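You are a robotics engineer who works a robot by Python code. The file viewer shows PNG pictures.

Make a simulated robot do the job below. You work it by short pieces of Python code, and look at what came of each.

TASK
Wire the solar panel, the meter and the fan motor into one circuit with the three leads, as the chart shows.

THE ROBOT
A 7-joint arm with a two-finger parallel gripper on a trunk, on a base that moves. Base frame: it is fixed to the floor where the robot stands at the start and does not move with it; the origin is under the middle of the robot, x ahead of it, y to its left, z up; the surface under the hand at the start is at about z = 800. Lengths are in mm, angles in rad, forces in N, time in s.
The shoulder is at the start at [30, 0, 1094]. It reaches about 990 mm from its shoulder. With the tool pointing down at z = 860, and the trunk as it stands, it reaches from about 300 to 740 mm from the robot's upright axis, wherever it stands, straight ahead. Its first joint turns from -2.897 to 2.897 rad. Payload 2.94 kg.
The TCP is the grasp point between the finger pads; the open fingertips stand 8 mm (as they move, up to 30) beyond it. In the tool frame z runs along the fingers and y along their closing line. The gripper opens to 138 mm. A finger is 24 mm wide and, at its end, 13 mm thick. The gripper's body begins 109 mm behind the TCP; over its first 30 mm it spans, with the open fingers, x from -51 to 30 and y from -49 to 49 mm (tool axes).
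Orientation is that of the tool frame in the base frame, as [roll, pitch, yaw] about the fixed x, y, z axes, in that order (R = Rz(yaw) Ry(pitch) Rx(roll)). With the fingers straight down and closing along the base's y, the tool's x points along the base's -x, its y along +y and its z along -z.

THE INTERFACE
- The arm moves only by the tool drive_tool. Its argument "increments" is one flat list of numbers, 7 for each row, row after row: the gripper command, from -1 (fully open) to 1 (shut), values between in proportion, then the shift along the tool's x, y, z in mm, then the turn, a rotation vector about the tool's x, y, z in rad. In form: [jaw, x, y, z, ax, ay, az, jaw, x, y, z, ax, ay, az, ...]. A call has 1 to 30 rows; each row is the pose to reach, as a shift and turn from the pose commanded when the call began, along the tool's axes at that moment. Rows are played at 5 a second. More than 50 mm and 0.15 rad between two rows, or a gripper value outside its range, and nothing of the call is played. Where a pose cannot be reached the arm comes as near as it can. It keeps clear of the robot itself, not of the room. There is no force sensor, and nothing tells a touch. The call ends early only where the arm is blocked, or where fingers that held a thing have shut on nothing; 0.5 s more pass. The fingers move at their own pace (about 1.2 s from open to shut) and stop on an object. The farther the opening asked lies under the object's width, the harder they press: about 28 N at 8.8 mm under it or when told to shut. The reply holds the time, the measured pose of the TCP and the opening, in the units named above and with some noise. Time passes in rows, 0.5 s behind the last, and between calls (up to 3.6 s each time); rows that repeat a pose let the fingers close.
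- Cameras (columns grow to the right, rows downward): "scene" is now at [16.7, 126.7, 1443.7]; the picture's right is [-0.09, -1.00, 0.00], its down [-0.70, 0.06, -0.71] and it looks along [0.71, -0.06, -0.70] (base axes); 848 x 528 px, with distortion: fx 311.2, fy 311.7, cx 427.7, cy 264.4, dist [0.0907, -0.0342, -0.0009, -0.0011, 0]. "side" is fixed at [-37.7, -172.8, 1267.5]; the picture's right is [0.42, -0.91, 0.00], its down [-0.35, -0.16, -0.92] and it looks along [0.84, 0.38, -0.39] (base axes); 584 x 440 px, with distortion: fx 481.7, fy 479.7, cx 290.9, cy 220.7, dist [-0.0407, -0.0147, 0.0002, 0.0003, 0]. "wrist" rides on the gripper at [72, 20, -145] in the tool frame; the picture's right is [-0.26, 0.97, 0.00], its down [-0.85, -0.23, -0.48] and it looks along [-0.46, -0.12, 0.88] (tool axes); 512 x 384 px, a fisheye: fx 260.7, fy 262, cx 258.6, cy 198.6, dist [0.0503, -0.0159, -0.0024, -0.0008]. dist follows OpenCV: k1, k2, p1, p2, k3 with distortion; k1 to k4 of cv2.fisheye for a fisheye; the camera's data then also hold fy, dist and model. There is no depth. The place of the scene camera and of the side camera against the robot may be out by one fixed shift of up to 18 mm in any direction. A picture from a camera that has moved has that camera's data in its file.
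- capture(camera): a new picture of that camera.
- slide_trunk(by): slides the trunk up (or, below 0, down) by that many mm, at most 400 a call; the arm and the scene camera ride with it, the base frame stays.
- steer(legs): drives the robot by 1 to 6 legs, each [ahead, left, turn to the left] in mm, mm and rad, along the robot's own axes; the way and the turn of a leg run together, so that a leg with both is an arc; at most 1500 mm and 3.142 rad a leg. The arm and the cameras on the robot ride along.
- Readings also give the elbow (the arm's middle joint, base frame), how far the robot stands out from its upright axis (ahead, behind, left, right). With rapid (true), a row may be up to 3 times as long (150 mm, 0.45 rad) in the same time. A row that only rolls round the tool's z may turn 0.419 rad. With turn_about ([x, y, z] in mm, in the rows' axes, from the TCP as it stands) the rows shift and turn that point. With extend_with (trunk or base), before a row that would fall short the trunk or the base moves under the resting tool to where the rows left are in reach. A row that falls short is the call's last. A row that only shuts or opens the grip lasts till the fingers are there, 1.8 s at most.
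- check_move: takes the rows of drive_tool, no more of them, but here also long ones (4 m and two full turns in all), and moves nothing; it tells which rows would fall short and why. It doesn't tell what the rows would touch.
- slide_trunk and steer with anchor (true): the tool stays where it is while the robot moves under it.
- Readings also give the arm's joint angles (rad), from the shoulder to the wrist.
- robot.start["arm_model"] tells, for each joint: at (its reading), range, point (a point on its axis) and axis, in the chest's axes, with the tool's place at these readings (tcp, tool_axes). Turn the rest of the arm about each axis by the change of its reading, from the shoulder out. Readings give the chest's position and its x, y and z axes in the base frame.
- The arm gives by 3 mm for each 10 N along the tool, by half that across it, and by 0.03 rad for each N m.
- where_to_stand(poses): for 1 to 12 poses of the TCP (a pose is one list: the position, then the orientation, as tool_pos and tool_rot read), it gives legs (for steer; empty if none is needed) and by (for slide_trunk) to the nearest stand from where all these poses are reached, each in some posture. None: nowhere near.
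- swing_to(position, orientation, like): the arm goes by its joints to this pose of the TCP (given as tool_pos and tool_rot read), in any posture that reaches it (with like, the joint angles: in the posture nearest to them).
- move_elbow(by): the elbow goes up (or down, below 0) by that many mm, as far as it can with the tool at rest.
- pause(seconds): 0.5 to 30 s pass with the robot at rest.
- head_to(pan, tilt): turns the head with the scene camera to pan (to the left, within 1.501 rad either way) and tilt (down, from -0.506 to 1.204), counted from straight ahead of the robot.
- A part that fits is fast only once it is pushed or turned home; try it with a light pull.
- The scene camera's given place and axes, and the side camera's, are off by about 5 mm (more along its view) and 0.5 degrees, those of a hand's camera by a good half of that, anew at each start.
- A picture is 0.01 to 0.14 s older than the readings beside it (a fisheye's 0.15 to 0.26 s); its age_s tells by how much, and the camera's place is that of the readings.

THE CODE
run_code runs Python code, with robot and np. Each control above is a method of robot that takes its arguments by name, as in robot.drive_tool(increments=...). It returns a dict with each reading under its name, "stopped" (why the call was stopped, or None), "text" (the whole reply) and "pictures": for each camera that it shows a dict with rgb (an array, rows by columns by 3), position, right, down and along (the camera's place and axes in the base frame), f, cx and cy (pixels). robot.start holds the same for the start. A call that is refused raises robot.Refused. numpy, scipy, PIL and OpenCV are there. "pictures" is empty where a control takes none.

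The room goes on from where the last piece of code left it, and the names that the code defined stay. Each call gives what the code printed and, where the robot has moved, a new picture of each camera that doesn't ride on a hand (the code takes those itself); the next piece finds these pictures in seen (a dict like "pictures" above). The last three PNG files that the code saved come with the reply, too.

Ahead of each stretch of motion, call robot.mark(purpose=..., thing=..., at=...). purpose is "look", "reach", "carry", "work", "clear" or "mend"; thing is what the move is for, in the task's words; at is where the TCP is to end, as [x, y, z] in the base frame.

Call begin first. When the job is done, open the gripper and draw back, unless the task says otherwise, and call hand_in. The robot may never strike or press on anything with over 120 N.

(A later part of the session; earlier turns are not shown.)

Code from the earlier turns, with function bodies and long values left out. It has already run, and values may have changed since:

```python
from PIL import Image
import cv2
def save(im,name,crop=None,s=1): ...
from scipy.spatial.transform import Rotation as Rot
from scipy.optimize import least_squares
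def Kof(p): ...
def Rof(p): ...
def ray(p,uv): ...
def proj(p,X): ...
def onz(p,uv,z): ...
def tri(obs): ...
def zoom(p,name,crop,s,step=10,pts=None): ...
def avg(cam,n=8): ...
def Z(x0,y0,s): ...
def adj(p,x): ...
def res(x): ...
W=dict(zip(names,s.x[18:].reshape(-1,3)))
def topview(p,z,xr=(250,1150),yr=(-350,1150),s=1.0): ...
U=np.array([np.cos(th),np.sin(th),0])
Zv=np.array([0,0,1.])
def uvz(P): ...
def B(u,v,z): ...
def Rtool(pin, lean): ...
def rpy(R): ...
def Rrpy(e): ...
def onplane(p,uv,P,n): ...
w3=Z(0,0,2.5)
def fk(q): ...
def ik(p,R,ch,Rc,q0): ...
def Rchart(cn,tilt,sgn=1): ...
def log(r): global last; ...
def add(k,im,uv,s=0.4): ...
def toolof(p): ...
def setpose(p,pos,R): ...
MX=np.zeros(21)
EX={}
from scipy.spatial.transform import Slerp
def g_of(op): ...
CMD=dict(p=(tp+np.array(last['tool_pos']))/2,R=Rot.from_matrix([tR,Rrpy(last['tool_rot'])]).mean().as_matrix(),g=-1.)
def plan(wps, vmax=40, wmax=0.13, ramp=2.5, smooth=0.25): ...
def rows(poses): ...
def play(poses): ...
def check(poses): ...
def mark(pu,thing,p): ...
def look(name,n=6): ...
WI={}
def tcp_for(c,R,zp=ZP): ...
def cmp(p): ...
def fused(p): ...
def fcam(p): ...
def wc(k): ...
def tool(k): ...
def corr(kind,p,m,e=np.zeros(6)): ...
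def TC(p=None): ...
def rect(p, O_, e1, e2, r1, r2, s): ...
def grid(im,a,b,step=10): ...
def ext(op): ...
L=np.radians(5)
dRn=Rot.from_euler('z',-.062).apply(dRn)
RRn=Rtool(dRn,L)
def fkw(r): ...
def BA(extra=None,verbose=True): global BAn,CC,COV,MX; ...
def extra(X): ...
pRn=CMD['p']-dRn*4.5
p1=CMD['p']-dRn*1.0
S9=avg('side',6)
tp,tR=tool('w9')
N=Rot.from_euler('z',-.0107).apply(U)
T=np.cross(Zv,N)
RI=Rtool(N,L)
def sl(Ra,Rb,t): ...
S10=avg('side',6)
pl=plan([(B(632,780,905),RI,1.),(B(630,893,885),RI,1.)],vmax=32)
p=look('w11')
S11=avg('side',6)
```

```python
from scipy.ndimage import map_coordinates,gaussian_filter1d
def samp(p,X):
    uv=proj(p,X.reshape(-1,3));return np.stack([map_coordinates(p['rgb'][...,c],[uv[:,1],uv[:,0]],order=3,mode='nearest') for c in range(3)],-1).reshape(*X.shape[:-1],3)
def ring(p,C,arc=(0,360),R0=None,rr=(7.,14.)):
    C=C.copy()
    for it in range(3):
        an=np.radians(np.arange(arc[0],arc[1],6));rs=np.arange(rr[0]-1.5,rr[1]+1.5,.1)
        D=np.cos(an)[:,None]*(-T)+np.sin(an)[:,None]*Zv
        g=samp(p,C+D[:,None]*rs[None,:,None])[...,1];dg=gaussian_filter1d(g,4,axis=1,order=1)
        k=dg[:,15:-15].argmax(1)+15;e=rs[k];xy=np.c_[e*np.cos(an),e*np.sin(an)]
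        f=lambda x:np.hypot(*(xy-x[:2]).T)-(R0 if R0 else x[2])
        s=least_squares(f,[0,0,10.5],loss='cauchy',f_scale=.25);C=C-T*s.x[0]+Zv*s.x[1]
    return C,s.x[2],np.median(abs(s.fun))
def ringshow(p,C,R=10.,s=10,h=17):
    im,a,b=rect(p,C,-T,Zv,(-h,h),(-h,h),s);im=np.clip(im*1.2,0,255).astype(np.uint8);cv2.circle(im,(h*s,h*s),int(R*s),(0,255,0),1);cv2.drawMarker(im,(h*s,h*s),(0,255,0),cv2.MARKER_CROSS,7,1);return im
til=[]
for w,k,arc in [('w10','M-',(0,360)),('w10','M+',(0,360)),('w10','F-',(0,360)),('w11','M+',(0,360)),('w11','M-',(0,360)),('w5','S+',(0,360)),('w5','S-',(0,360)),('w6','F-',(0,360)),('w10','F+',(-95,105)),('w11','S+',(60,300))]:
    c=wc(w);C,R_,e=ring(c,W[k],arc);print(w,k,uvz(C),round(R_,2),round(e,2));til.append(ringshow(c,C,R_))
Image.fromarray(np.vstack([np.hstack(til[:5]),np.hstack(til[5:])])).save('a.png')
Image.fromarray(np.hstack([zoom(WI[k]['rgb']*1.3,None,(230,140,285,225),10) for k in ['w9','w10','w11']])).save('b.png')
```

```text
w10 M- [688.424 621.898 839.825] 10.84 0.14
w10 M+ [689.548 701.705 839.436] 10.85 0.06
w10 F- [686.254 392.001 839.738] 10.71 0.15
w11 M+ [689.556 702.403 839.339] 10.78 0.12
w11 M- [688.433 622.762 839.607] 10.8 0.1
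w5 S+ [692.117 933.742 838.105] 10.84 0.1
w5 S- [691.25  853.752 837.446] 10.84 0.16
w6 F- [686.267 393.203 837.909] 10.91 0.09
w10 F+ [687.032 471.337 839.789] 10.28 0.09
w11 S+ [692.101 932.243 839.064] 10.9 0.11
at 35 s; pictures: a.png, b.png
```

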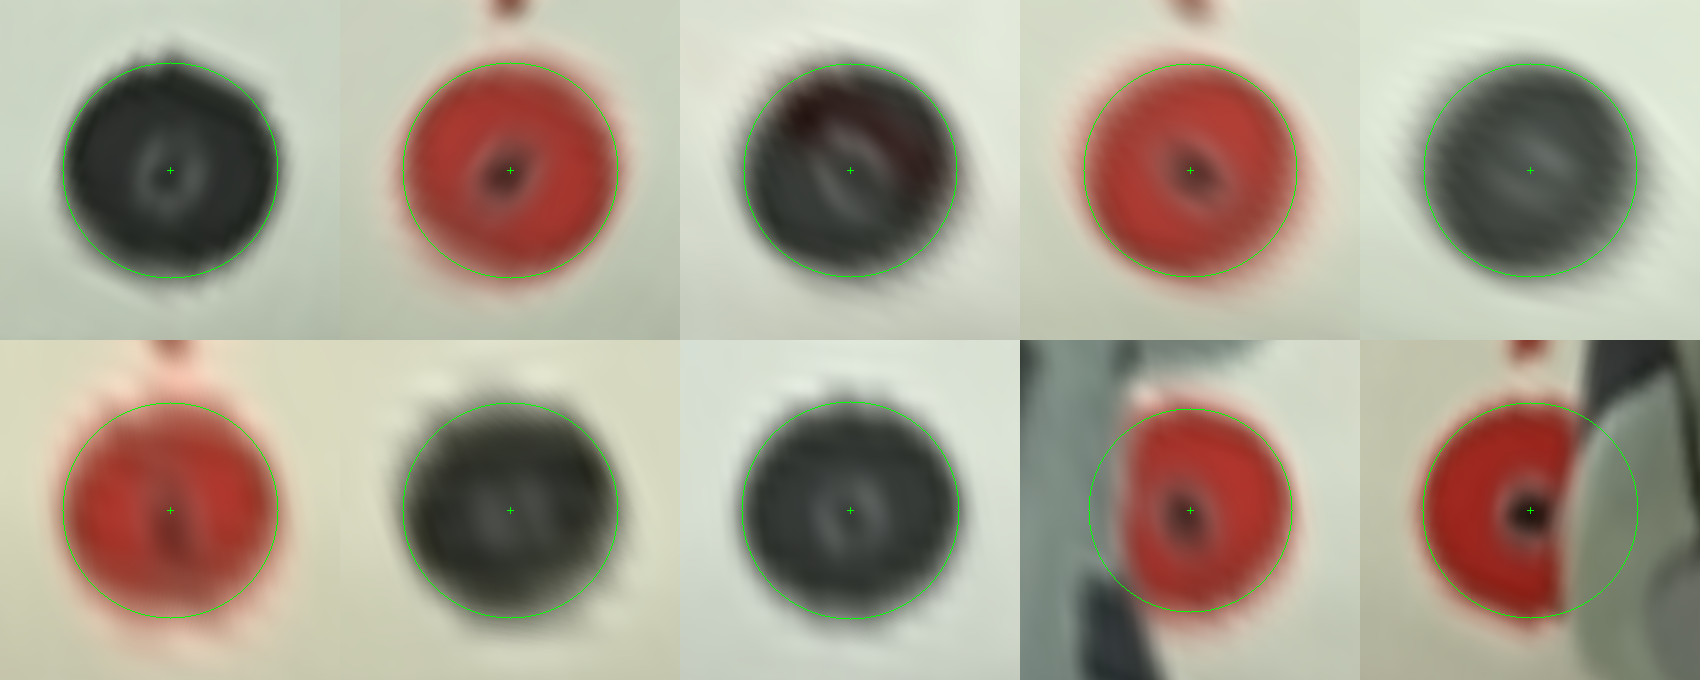

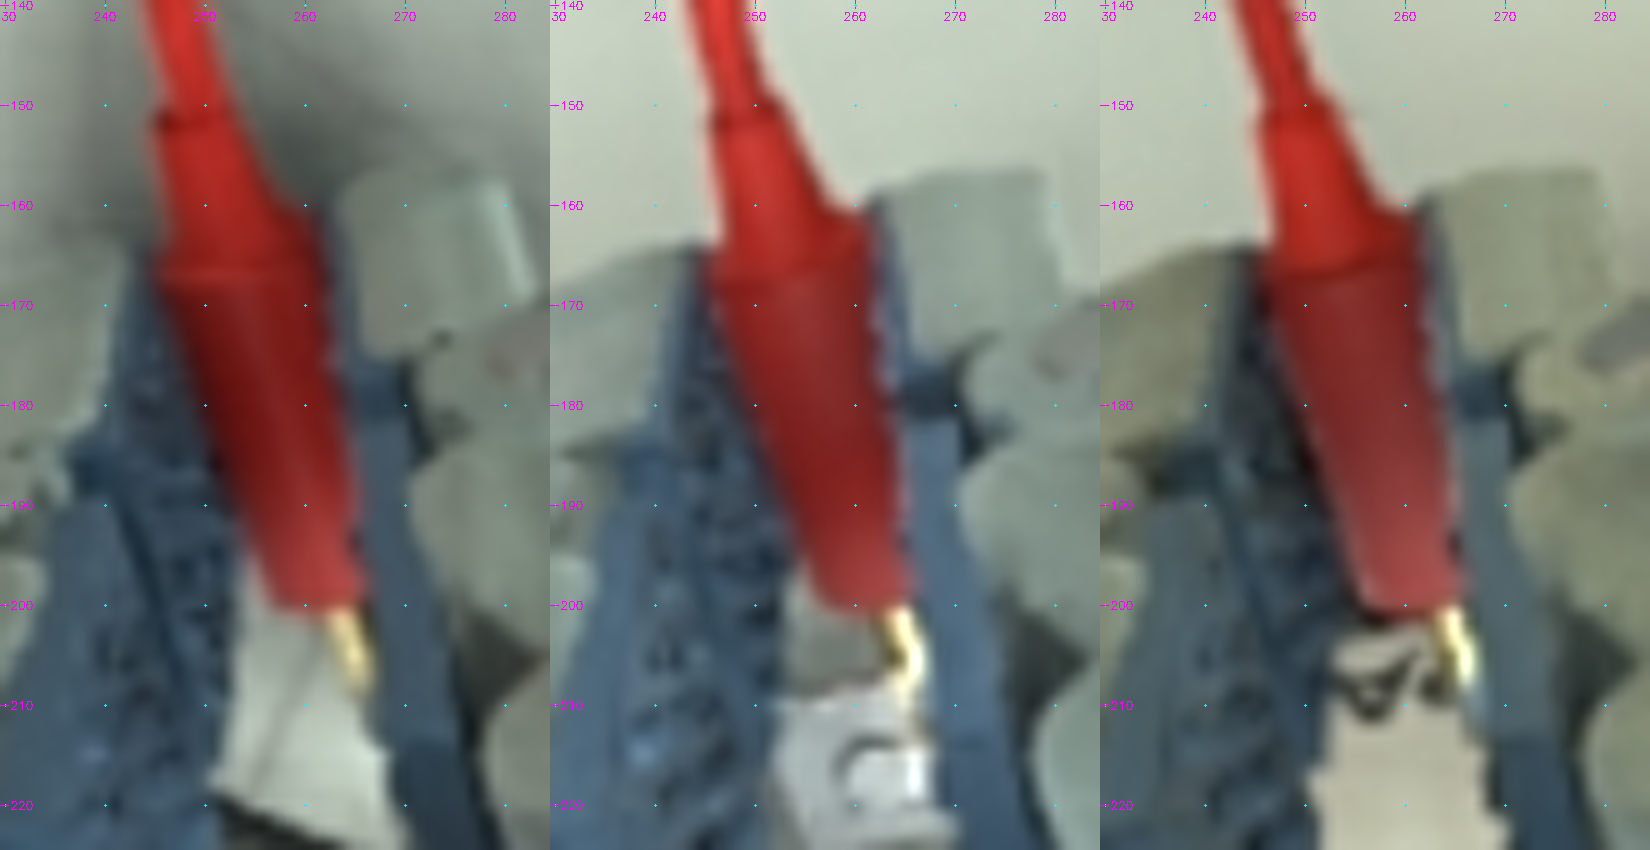

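```python
def addring(w,k,arc=(0,360),sg=.15):
    c=wc(w);C,R_,e=ring(c,W[k],arc,R0=None if arc==(0,360) else 10.83);add(k,w,proj(c,C),sg);return C,e
for w,k,arc in [('w10','M-',(0,360)),('w10','M+',(0,360)),('w10','F-',(0,360)),('w11','M+',(0,360)),('w11','M-',(0,360)),('w5','S+',(0,360)),('w5','S-',(0,360)),('w6','F-',(0,360)),('w10','F+',(-95,105)),('w11','S+',(70,280))]: addring(w,k,arc,.15 if arc==(0,360) else .25)
add('burn','w11',w3(1130,269),.4);add('Kl_tip','w10',w3(680,101),.8)
SK=['F-','F+','M-','M+','S-','S+']
def extra(X):
    S=np.array([X[k] for k in SK]);v=S@T;u=S@N;f=np.polyfit(v,u,1)
    return [(X['burn'][2]-800)/1.]+[(X[k][2]-806)/1.5 for k in ['Rn_f','Yn_f','Yf_f','Kr_f','Kl_f','Rf_f']]+list((S[:,2]-S[:,2].mean())/.25)+list((u-np.polyval(f,v))/.25)
BA(extra)
for k in SK+['burn','Rn_f','Rn_tip']: print(k,uvz(W[k]),COV[k])
d=W['S+']-W['F-'];d[2]=0;T=d/np.linalg.norm(d);N=np.cross(T,Zv);print(uvz(N))
tp,tR=tool('w9');dd=-tR[:,0].copy();dd[2]=0;dd/=np.linalg.norm(dd);o=tp+tR[:,2]*(806-tp[2])/tR[2,2];print((o-tp)@tR,dd@tR)
cs=dict(CC['si']);cs['rgb']=S9['rgb'];c9=wc('w9');c9['rgb']=WI['w10']['rgb']*1.2
Image.fromarray(np.vstack([grid(*rect(c,o,dd,np.cross(Zv,dd),(-35,45),(-12,12),14),5) for c in [wc('w8'),c9,cs]])).save('a.png')
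til=[]
for k,S_ in [('w10',S10),('w11',S11)]:
    t2,R2=tool(k);pts=[t2+R2@(tR.T@(o+dd*a-tp)) for a in (-22,-12,17,34)];uv=proj(CC['si'],pts);u,v=uv[2].astype(int)
    til.append(zoom(S_['rgb']*1.5,None,(u-22,v-15,u+15,v+15),20,10,uv))
Image.fromarray(np.hstack(til)).save('b.png')
```

```text
cost 85.2 dof 319 wrist [-0.144 -1.269  0.272 -1.611  3.046  3.887] [0.395 0.42  0.417 1.387 1.119 0.848]
[-0.543  0.997  7.999  0.002 -0.003 -0.003  0.118  0.146  1.927  0.002  0.001 -0.002] [  8.823   0.912 -15.734] [ 1.2  0.4  0.4  0.7 -2.1  0.  -1.1 -0.1  1.3  0.2  0.3 -0.3 -0.9 -0.7 -0.6  0.8 -1.5  0.3 -1.5  0.6]
sc0 [ 0.772  0.323  0.234  0.08   0.014 -0.205]
si [ 3.634  0.892 -0.153 -0.171 -0.748  0.439]
w0 [ 0.989  0.003  0.243 -0.988 -0.414  0.37 ]
sc1 [ 0.202  0.003 -0.669 -0.212 -0.275  0.656]
w1 [-0.113  0.06   0.239 -1.01  -0.342 -0.533]
w2 [ 0.02  -0.105 -0.023 -0.123 -0.02   0.467]
w5 [ 0.078 -0.253  0.24  -1.043 -0.453 -0.338]
w6 [-0.33  -0.09  -0.195  0.365  0.505 -0.703]
w7 [ 0.041  0.468 -0.032  0.436 -0.081 -0.087]
w8 [ 0.213 -0.455  0.206 -0.123 -0.041  0.047]
w10 [-0.161  0.283 -0.343  0.358  0.227  0.359]
w11 [ 0.143  0.143  0.045  0.267 -0.095  0.268]
bad []
F- [686.361 392.626 838.952] [0.409 0.354 0.517]
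F+ [687.323 472.549 838.902] [0.413 0.362 0.524]
M- [688.998 622.789 838.855] [0.384 0.34  0.531]
M+ [689.965 702.789 838.884] [0.362 0.372 0.516]
S- [691.669 853.044 838.882] [0.402 0.453 0.561]
S+ [692.62  932.875 838.966] [0.409 0.374 0.555]
burn [ 639.51  1100.057  799.194] [0.556 0.58  0.789]
Rn_f [473.691  62.288 806.427] [0.901 0.665 0.852]
Rn_tip [474.118  45.177 804.905] [0.515 0.573 0.706]
[ 1.    -0.012  0.   ]
[-0.     0.    24.397] [-0.996  0.     0.089]
at 35 s; pictures: a.png, b.png
```

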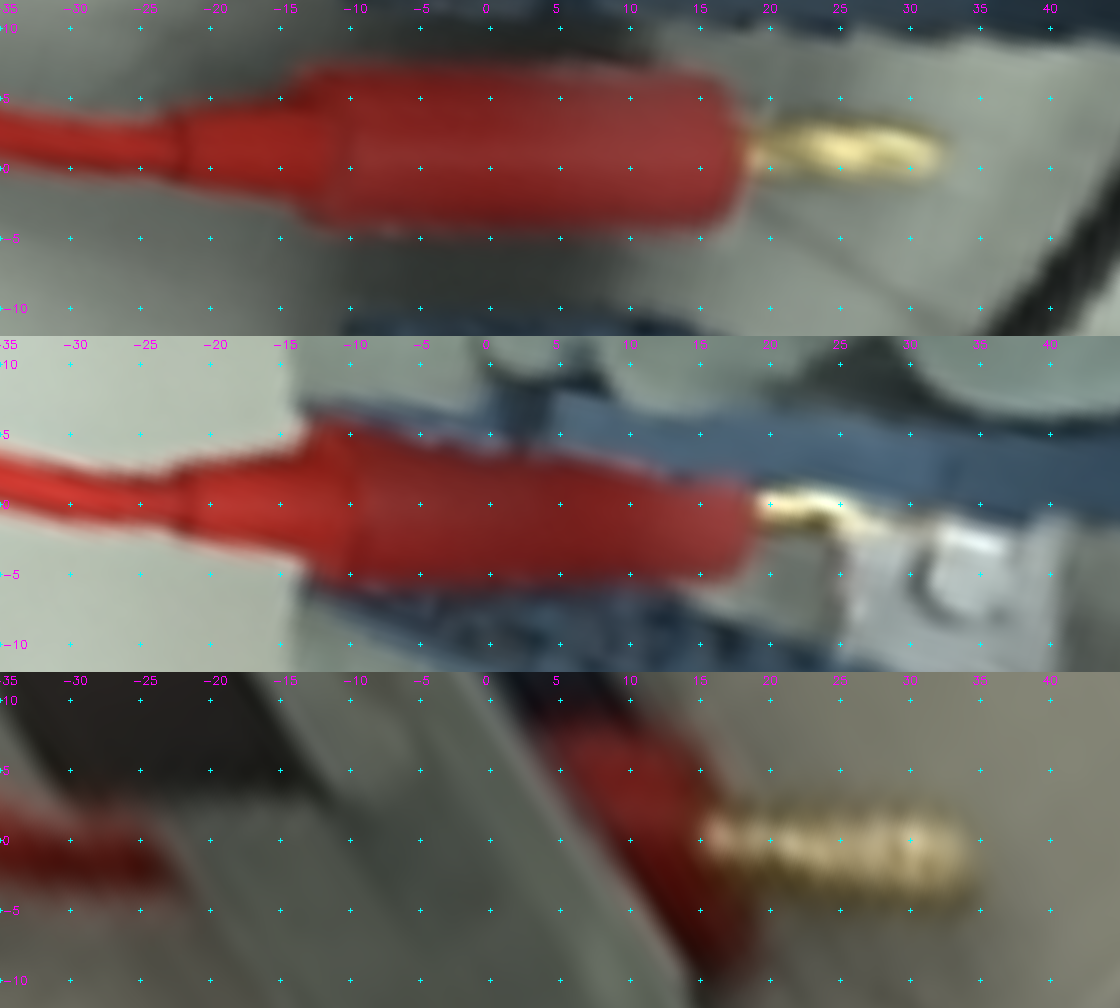

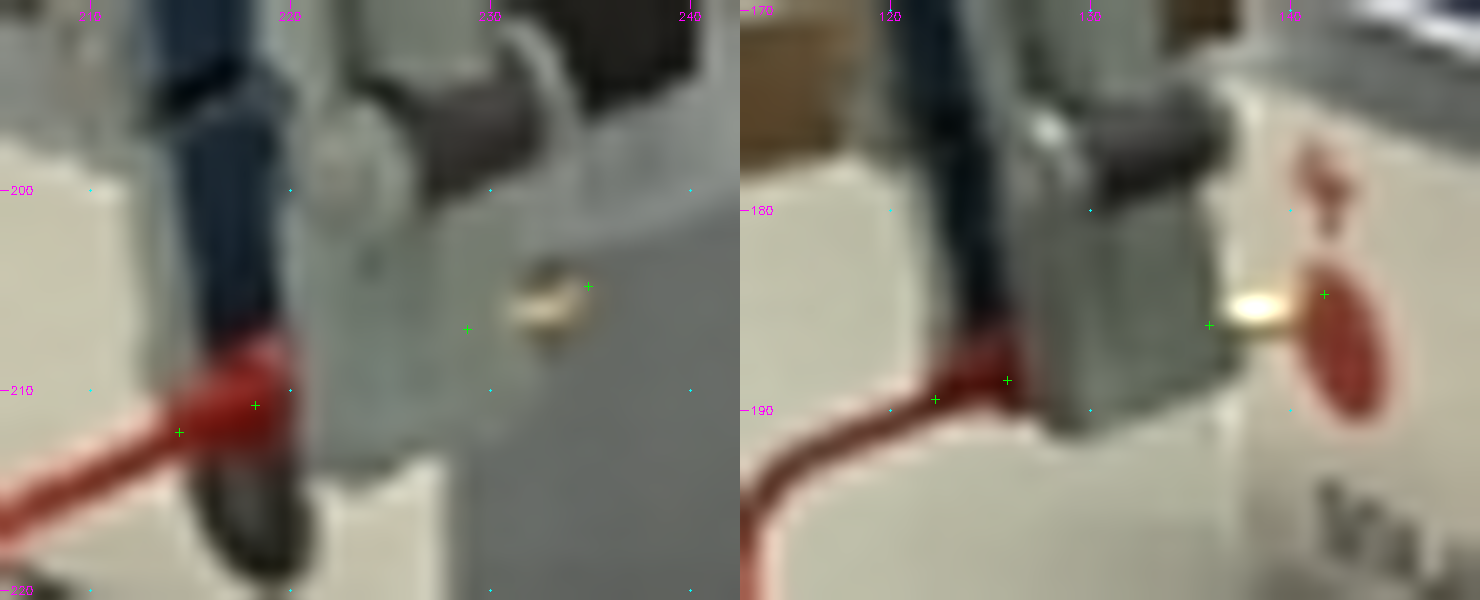

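```python
TIP=np.array([-33.3,0,28.1]);PITCH=.117
RI=Rtool(N,PITCH)
def at_sock(k,gap,dv=0,dz=0): return W[k]-N*gap+T*dv+Zv*dz-RI@TIP
def ntz(d): return np.array([d@N,d@T,d[2]])
def report(w,k):
    tp,tR=tool(w);r=WI[w]['log'];print(w,'tip-socket',ntz(tp+tR@TIP-W[k]),'cmd',ntz(r['cmd']['p']+r['cmd']['R']@TIP-W[k]),'fk',ntz(fkw(r)[0]+fkw(r)[1]@TIP-W[k]),'rot',ntz(Rot.from_matrix(tR@RI.T).as_rotvec())*1e3)
def show(w,k,S_):
    tp,tR=tool(w);c=wc(w);ax=np.array([-np.cos(PITCH),0,np.sin(PITCH)])
    rg=[W[k]+10.85*(np.cos(a)*T+np.sin(a)*Zv) for a in np.linspace(0,6.28,13)]
    pts=[tp+tR@(TIP-ax*a) for a in (0,17,46,56)]
    a=zoom(WI[w]['rgb']*1.2,None,(215,140,305,240),9,10,proj(c,pts+rg+[W[k]]))
    u,v=proj(CC['si'],W[k]).astype(int)
    b=zoom(S_['rgb']*1.4,None,(u-30,v-22,u+12,v+23),20,10,proj(CC['si'],[W[k],pts[0],pts[3]]))
    Image.fromarray(np.hstack([a,b])).save('b.png');zoom(WI[w],'c.png',(0,0,512,384),2,40)
pt=at_sock('S+',6,.4,-.5)
mark('carry','red lead',pt)
r=play(plan([(pt-N*12,RI,1.),(pt,RI,1.)],vmax=15,ramp=2))
p=look('w12');S12=avg('side',8);cmp(p);report('w12','S+');show('w12','S+',S12)
print(ntz(ring(wc('w12'),W['S-'])[0]-W['S-']))
```

```text
t 36.1 cmd [650.275 933.766 862.486] err [-1.43  -1.257  1.114] rot [-0.003  0.003  0.002] open 11.9 q [-0.572, 0.946, -0.096, 1.145, 0.024, 0.955, 0.511] chest [211.9, 586.4, 1094.6]
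read [ 1.598 -0.832  0.354] [ 1.2 -0.3  0.4] cam [ 1.237 -0.288  1.693] [ 0.6 -0.6 -2.5] cmd [0.315 0.439 1.619] [-1.2 -3.3  2.3]
w12 tip-socket [-7.095 -0.687  0.071] cmd [-6.   0.4 -0.5] fk [-5.949  0.006  1.027] rot [-2.899  2.87   1.719]
[ 0.    -0.66  -0.646]
at 36 s; pictures: scene, side, b.png, c.png
```

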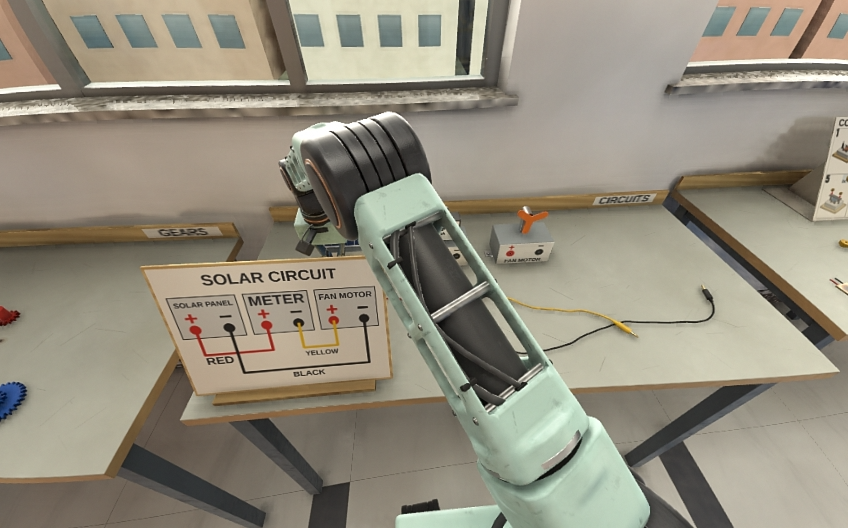

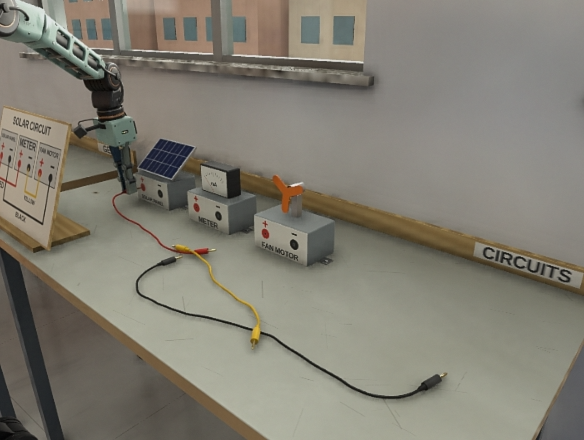

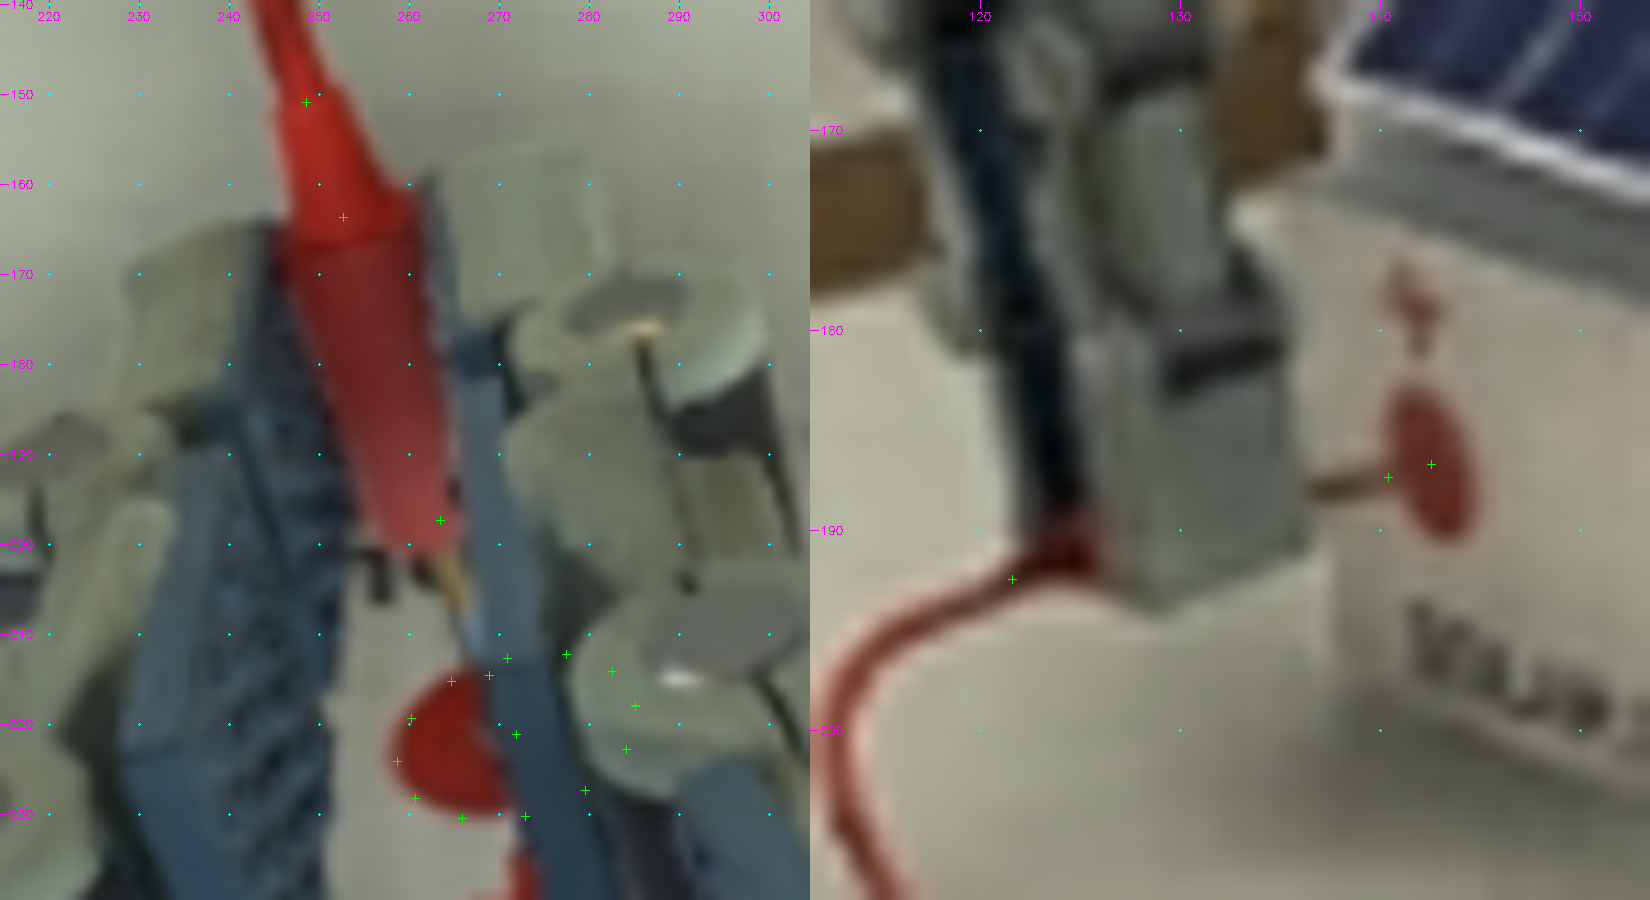

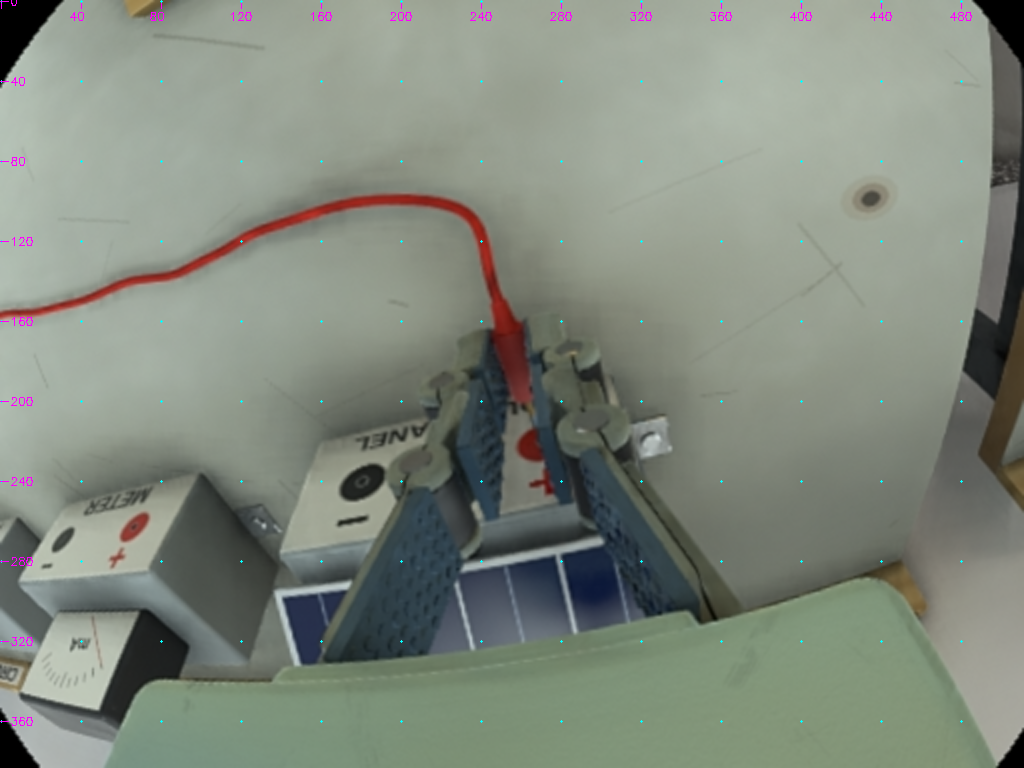

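```python
def spot(c,P):
    im,a,b=rect(c,P,N,T,(-8,8),(-8,8),8);g=im[...,1];w=np.clip(g.min()+.55*(np.percentile(g,70)-g.min())-g,0,None);w/=w.sum()
    return P+N*(w.sum(0)@a)+T*(w.sum(1)@b)
def refine(w,items,burn=False):
    EX[w]=np.zeros(6);base=fcam(WI[w]);ob=[]
    for k,arc in items:
        c=wc(w);full=arc==(0,360);C,R_,e=ring(c,W[k],arc,R0=None if full else 10.85);ob.append((k,proj(c,C),.15 if full else .3));add(k,w,ob[-1][1],ob[-1][2]);print(' ',k,ntz(C-W[k]),round(R_,2),round(e,2))
    if burn: c=wc(w);ob.append(('burn',proj(c,spot(c,W['burn'])),.4));add('burn',w,ob[-1][1],.3)
    def f(e):
        c=corr('wrist',base,MX,e);return np.r_[e/np.r_[[.5]*3,[.0013]*3],np.concatenate([(proj(c,W[k])-uv)/s for k,uv,s in ob])]
    s=least_squares(f,np.zeros(6),x_scale='jac');EX[w]=s.x;print('  e',ntz(s.x[:3]),s.x[3:]*1e3,s.fun[6:].round(1))
FULL=(0,360);GAP=(-55,65)
refine('w12',[('S-',FULL),('M+',FULL),('M-',FULL),('S+',GAP)],True);report('w12','S+')
BA(extra,False);report('w12','S+');print(uvz(W['S+']),uvz(W['burn']),uvz(W['Rn_tip']))
show('w12','S+',S12)
```

```text
S- [ 0.    -0.66  -0.646] 11.0 0.11
  M+ [ 0.    -0.719 -0.592] 10.87 0.13
  M- [ 0.    -0.658 -0.483] 10.78 0.12
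  S+ [-0.    -0.363 -0.841] 10.5 0.06
  e [0.354 0.358 0.213] [-0.337 -0.061 -0.522] [ 0.6 -0.  -0.2  0.1 -0.2 -0.2 -0.   0.5 -0.3 -0. ]
w12 tip-socket [-6.738 -0.355  0.29 ] cmd [-6.   0.4 -0.5] fk [-5.949  0.006  1.027] rot [-3.203  2.714  1.197]
cost 86.2 dof 329 wrist [-0.047 -1.248  0.392 -1.733  2.786  3.798] [0.365 0.41  0.398 1.332 1.038 0.762]
bad []
w12 tip-socket [-6.772 -0.441  0.3  ] cmd [-5.812  0.526 -0.428] fk [-5.761  0.131  1.099] rot [-2.984  2.79   1.547]
[692.43  932.752 838.893] [ 639.345 1099.892  799.155] [474.125  45.138 804.935]
at 36 s; pictures: b.png, c.png
```

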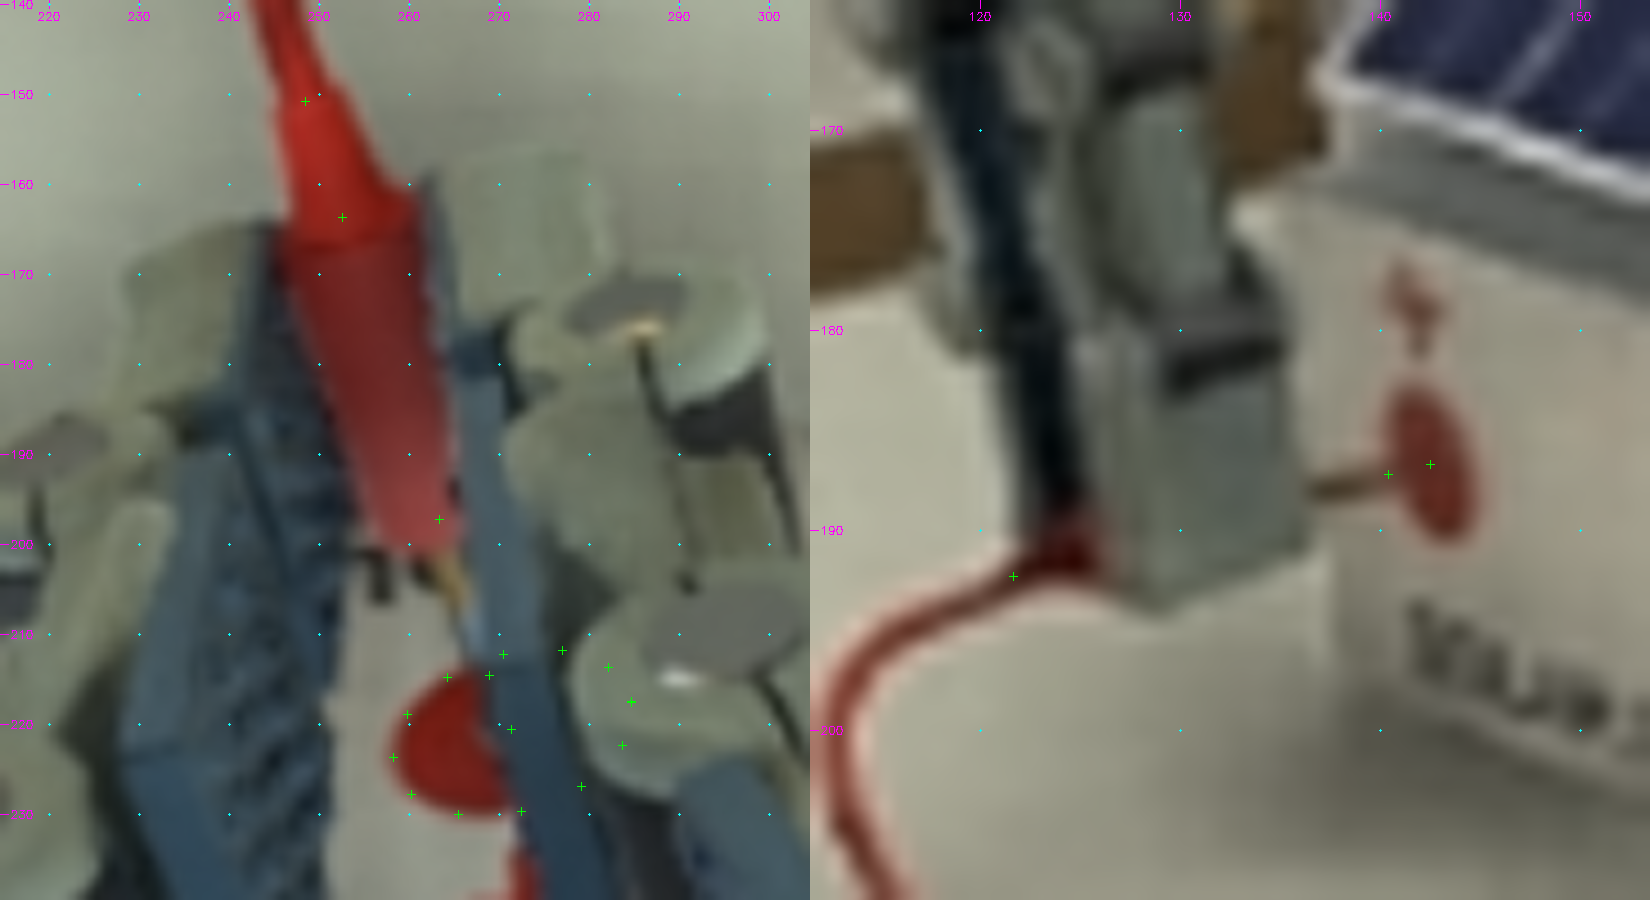

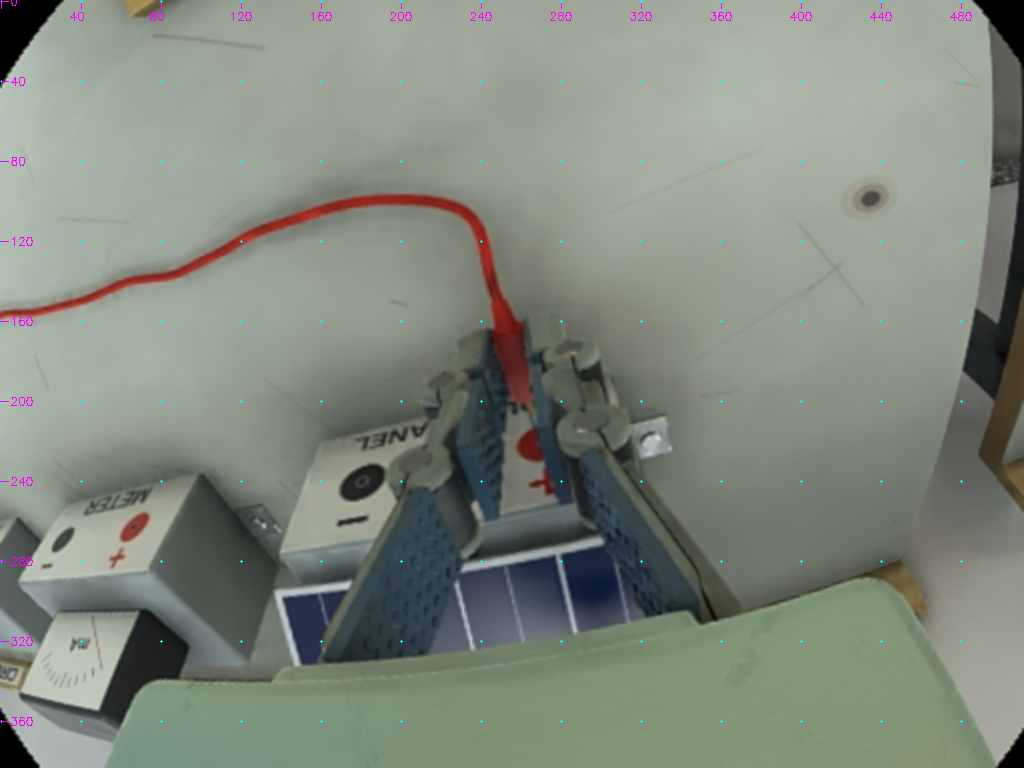

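```python
p0=CMD['p']+T*.3-Zv*.4
mark('work','red lead',p0+N*24)
r=play([(p0+N*a,RI,1.) for a in (2,5,7.5,10,12.5)])
p=look('w13');S13=avg('side',8);cmp(p)
refine('w13',[('S-',FULL),('M+',FULL),('M-',FULL)],True);report('w13','S+');show('w13','S+',S13)
```

```text
t 37.6 cmd [662.778 933.921 862.086] err [-0.317 -2.022  0.414] rot [-0.003  0.001  0.002] open 11.9 q [-0.56, 0.979, -0.094, 1.08, 0.024, 0.984, 0.503] chest [211.5, 586.5, 1094.6]
read [ 0.04  -2.071  1.874] [1.9 0.5 0.9] cam [ 0.946 -1.463  1.252] [ 0.8  2.  -0.8] cmd [-0.209 -0.046  2.318] [-0.5 -0.5  2.8]
  S- [-0.     0.583  1.547] 10.81 0.1
  M+ [0.    1.875 1.373] 10.72 0.11
  M- [-0.     2.716  1.357] 10.67 0.2
  e [-1.009  0.283 -0.146] [-0.401  0.435 -0.107] [ 0.1 -0.5 -0.1  0.1 -0.3  0.1  0.3 -0.5]
w13 tip-socket [ 4.528 -0.2    0.045] cmd [ 6.688  0.826 -0.828] fk [6.199 0.953 1.434] rot [-2.923  1.036  1.729]
at 38 s; pictures: scene, side, b.png, c.png
```

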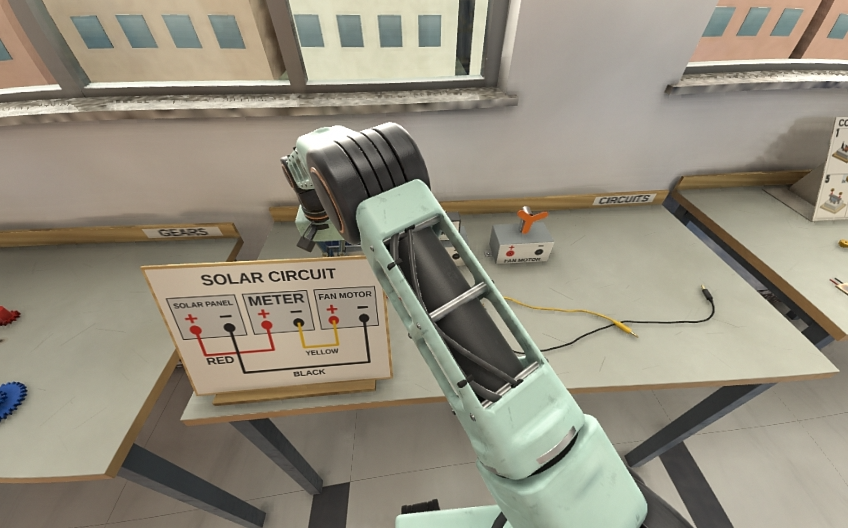

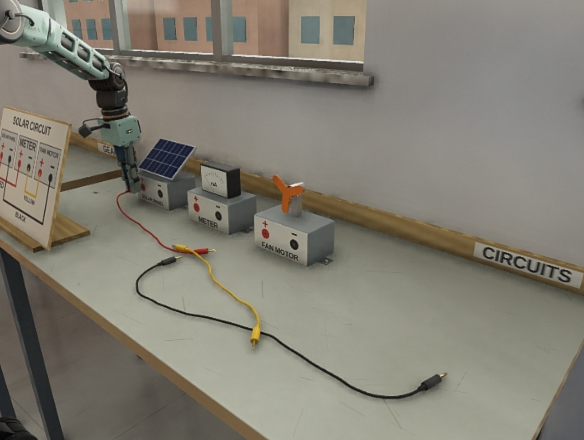

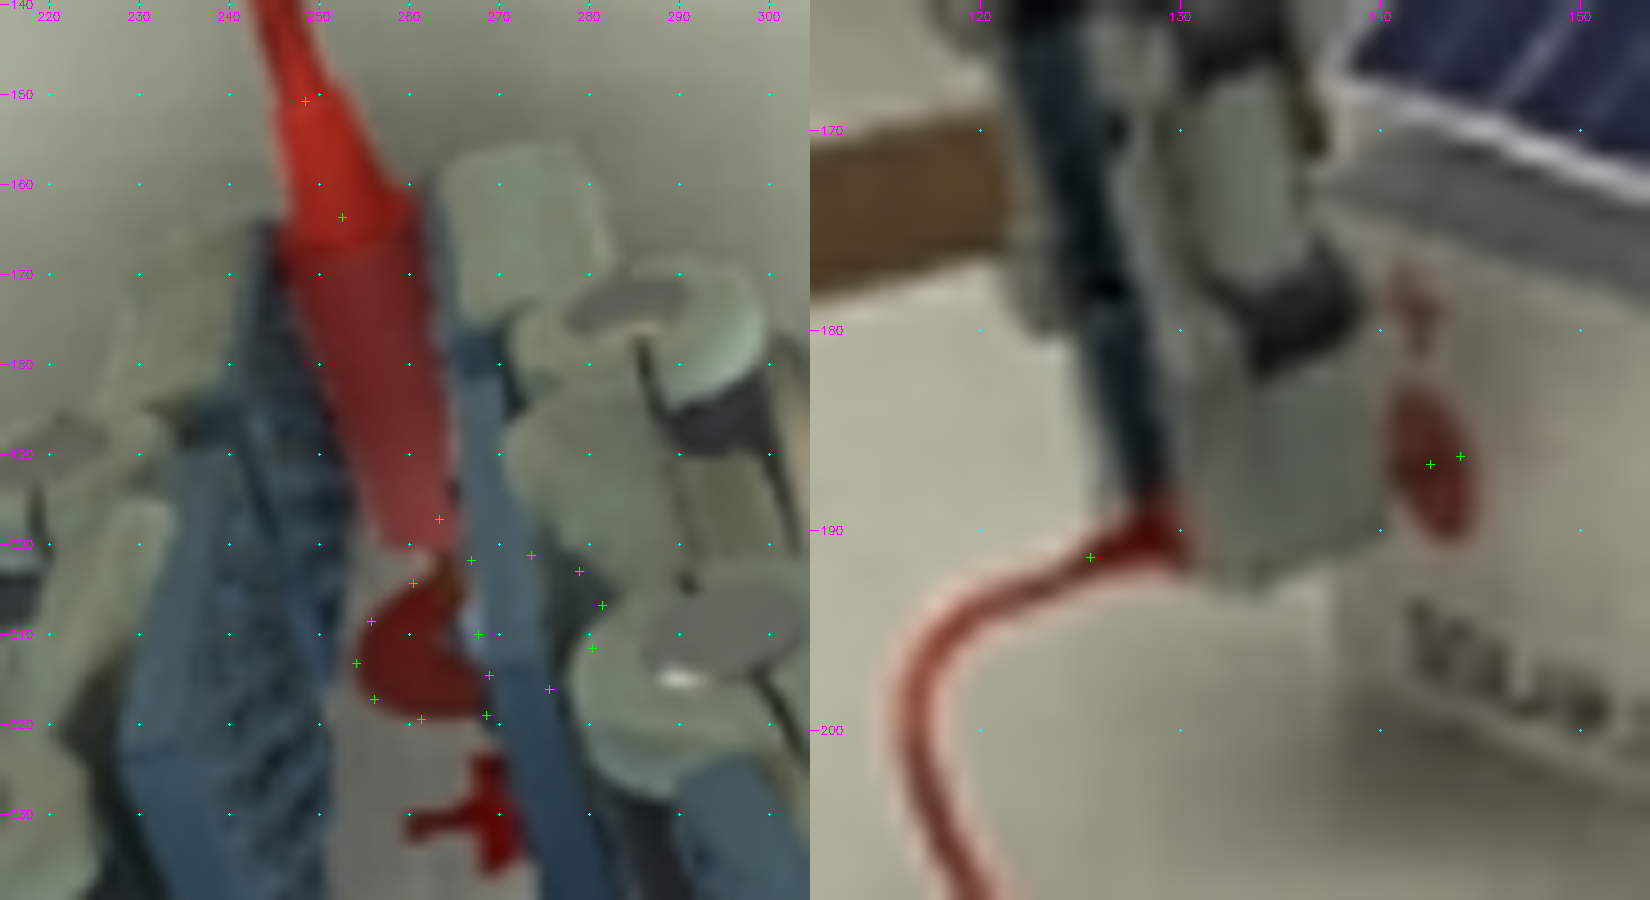

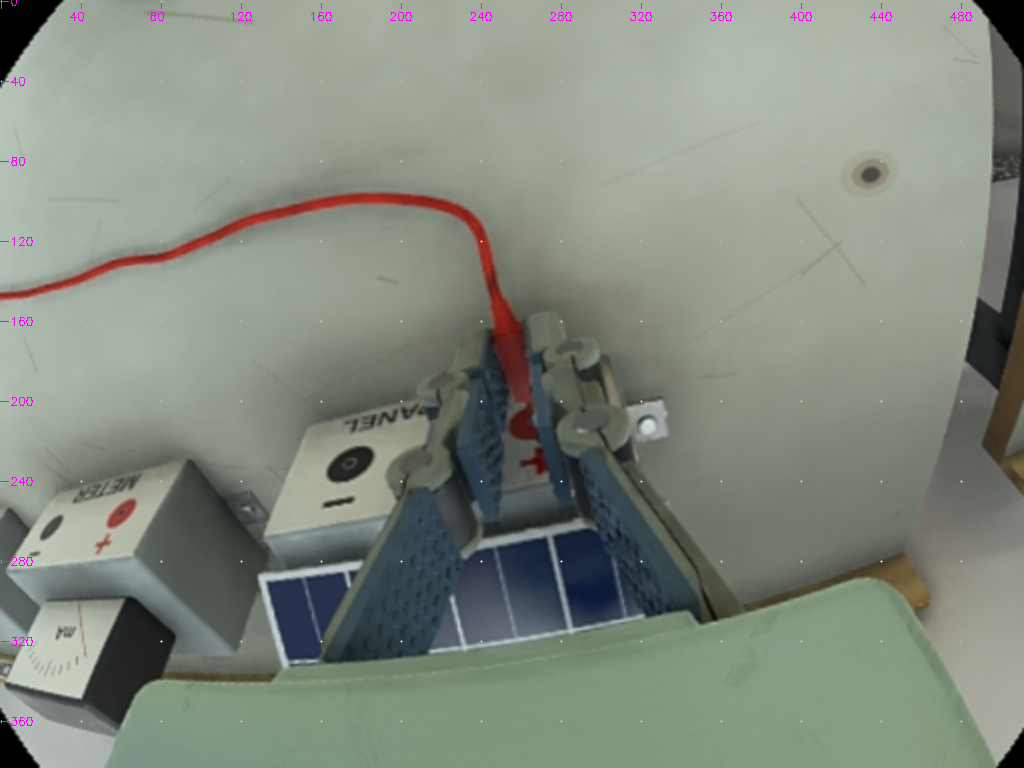

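```python
mark('work','red lead',p0+N*27.5)
r=play([(p0+N*a,RI,1.) for a in (15.5,19,22,24.5,26.3,27.5)])
p=look('w14');S14=avg('side',8);cmp(p)
refine('w14',[('S-',FULL),('M+',FULL),('M-',FULL)],True);report('w14','S+');show('w14','S+',S14)
```

```text
t 39.3 cmd [677.777 933.747 862.086] err [-4.088 -0.342  1.514] rot [-0.006  0.007  0.001] open 11.9 q [-0.546, 1.025, -0.094, 0.991, 0.026, 1.035, 0.494] chest [210.5, 587.0, 1094.1]
read [ 0.469  0.298 -0.247] [ 1.1  0.1 -0.6] cam [ 0.639 -1.151  0.674] [ 0.1  2.6 -1.6] cmd [-3.425  0.693  1.704] [-5.3 -6.9  1.4]
  S- [ 0.    -0.27   0.412] 10.85 0.05
  M+ [ 0.    -0.067  0.337] 10.83 0.13
  M- [0.    0.109 0.612] 10.93 0.24
  e [-0.328  0.524  0.122] [ 0.983 -0.051  0.42 ] [-0.  -0.  -0.1  0.4  0.3 -0.5  0.8 -0.6]
w14 tip-socket [16.927 -0.203 -0.158] cmd [21.688  0.826 -0.828] fk [17.93   0.032  0.242] rot [-5.832  7.513  0.74 ]
at 39 s; pictures: scene, side, b.png, c.png
```

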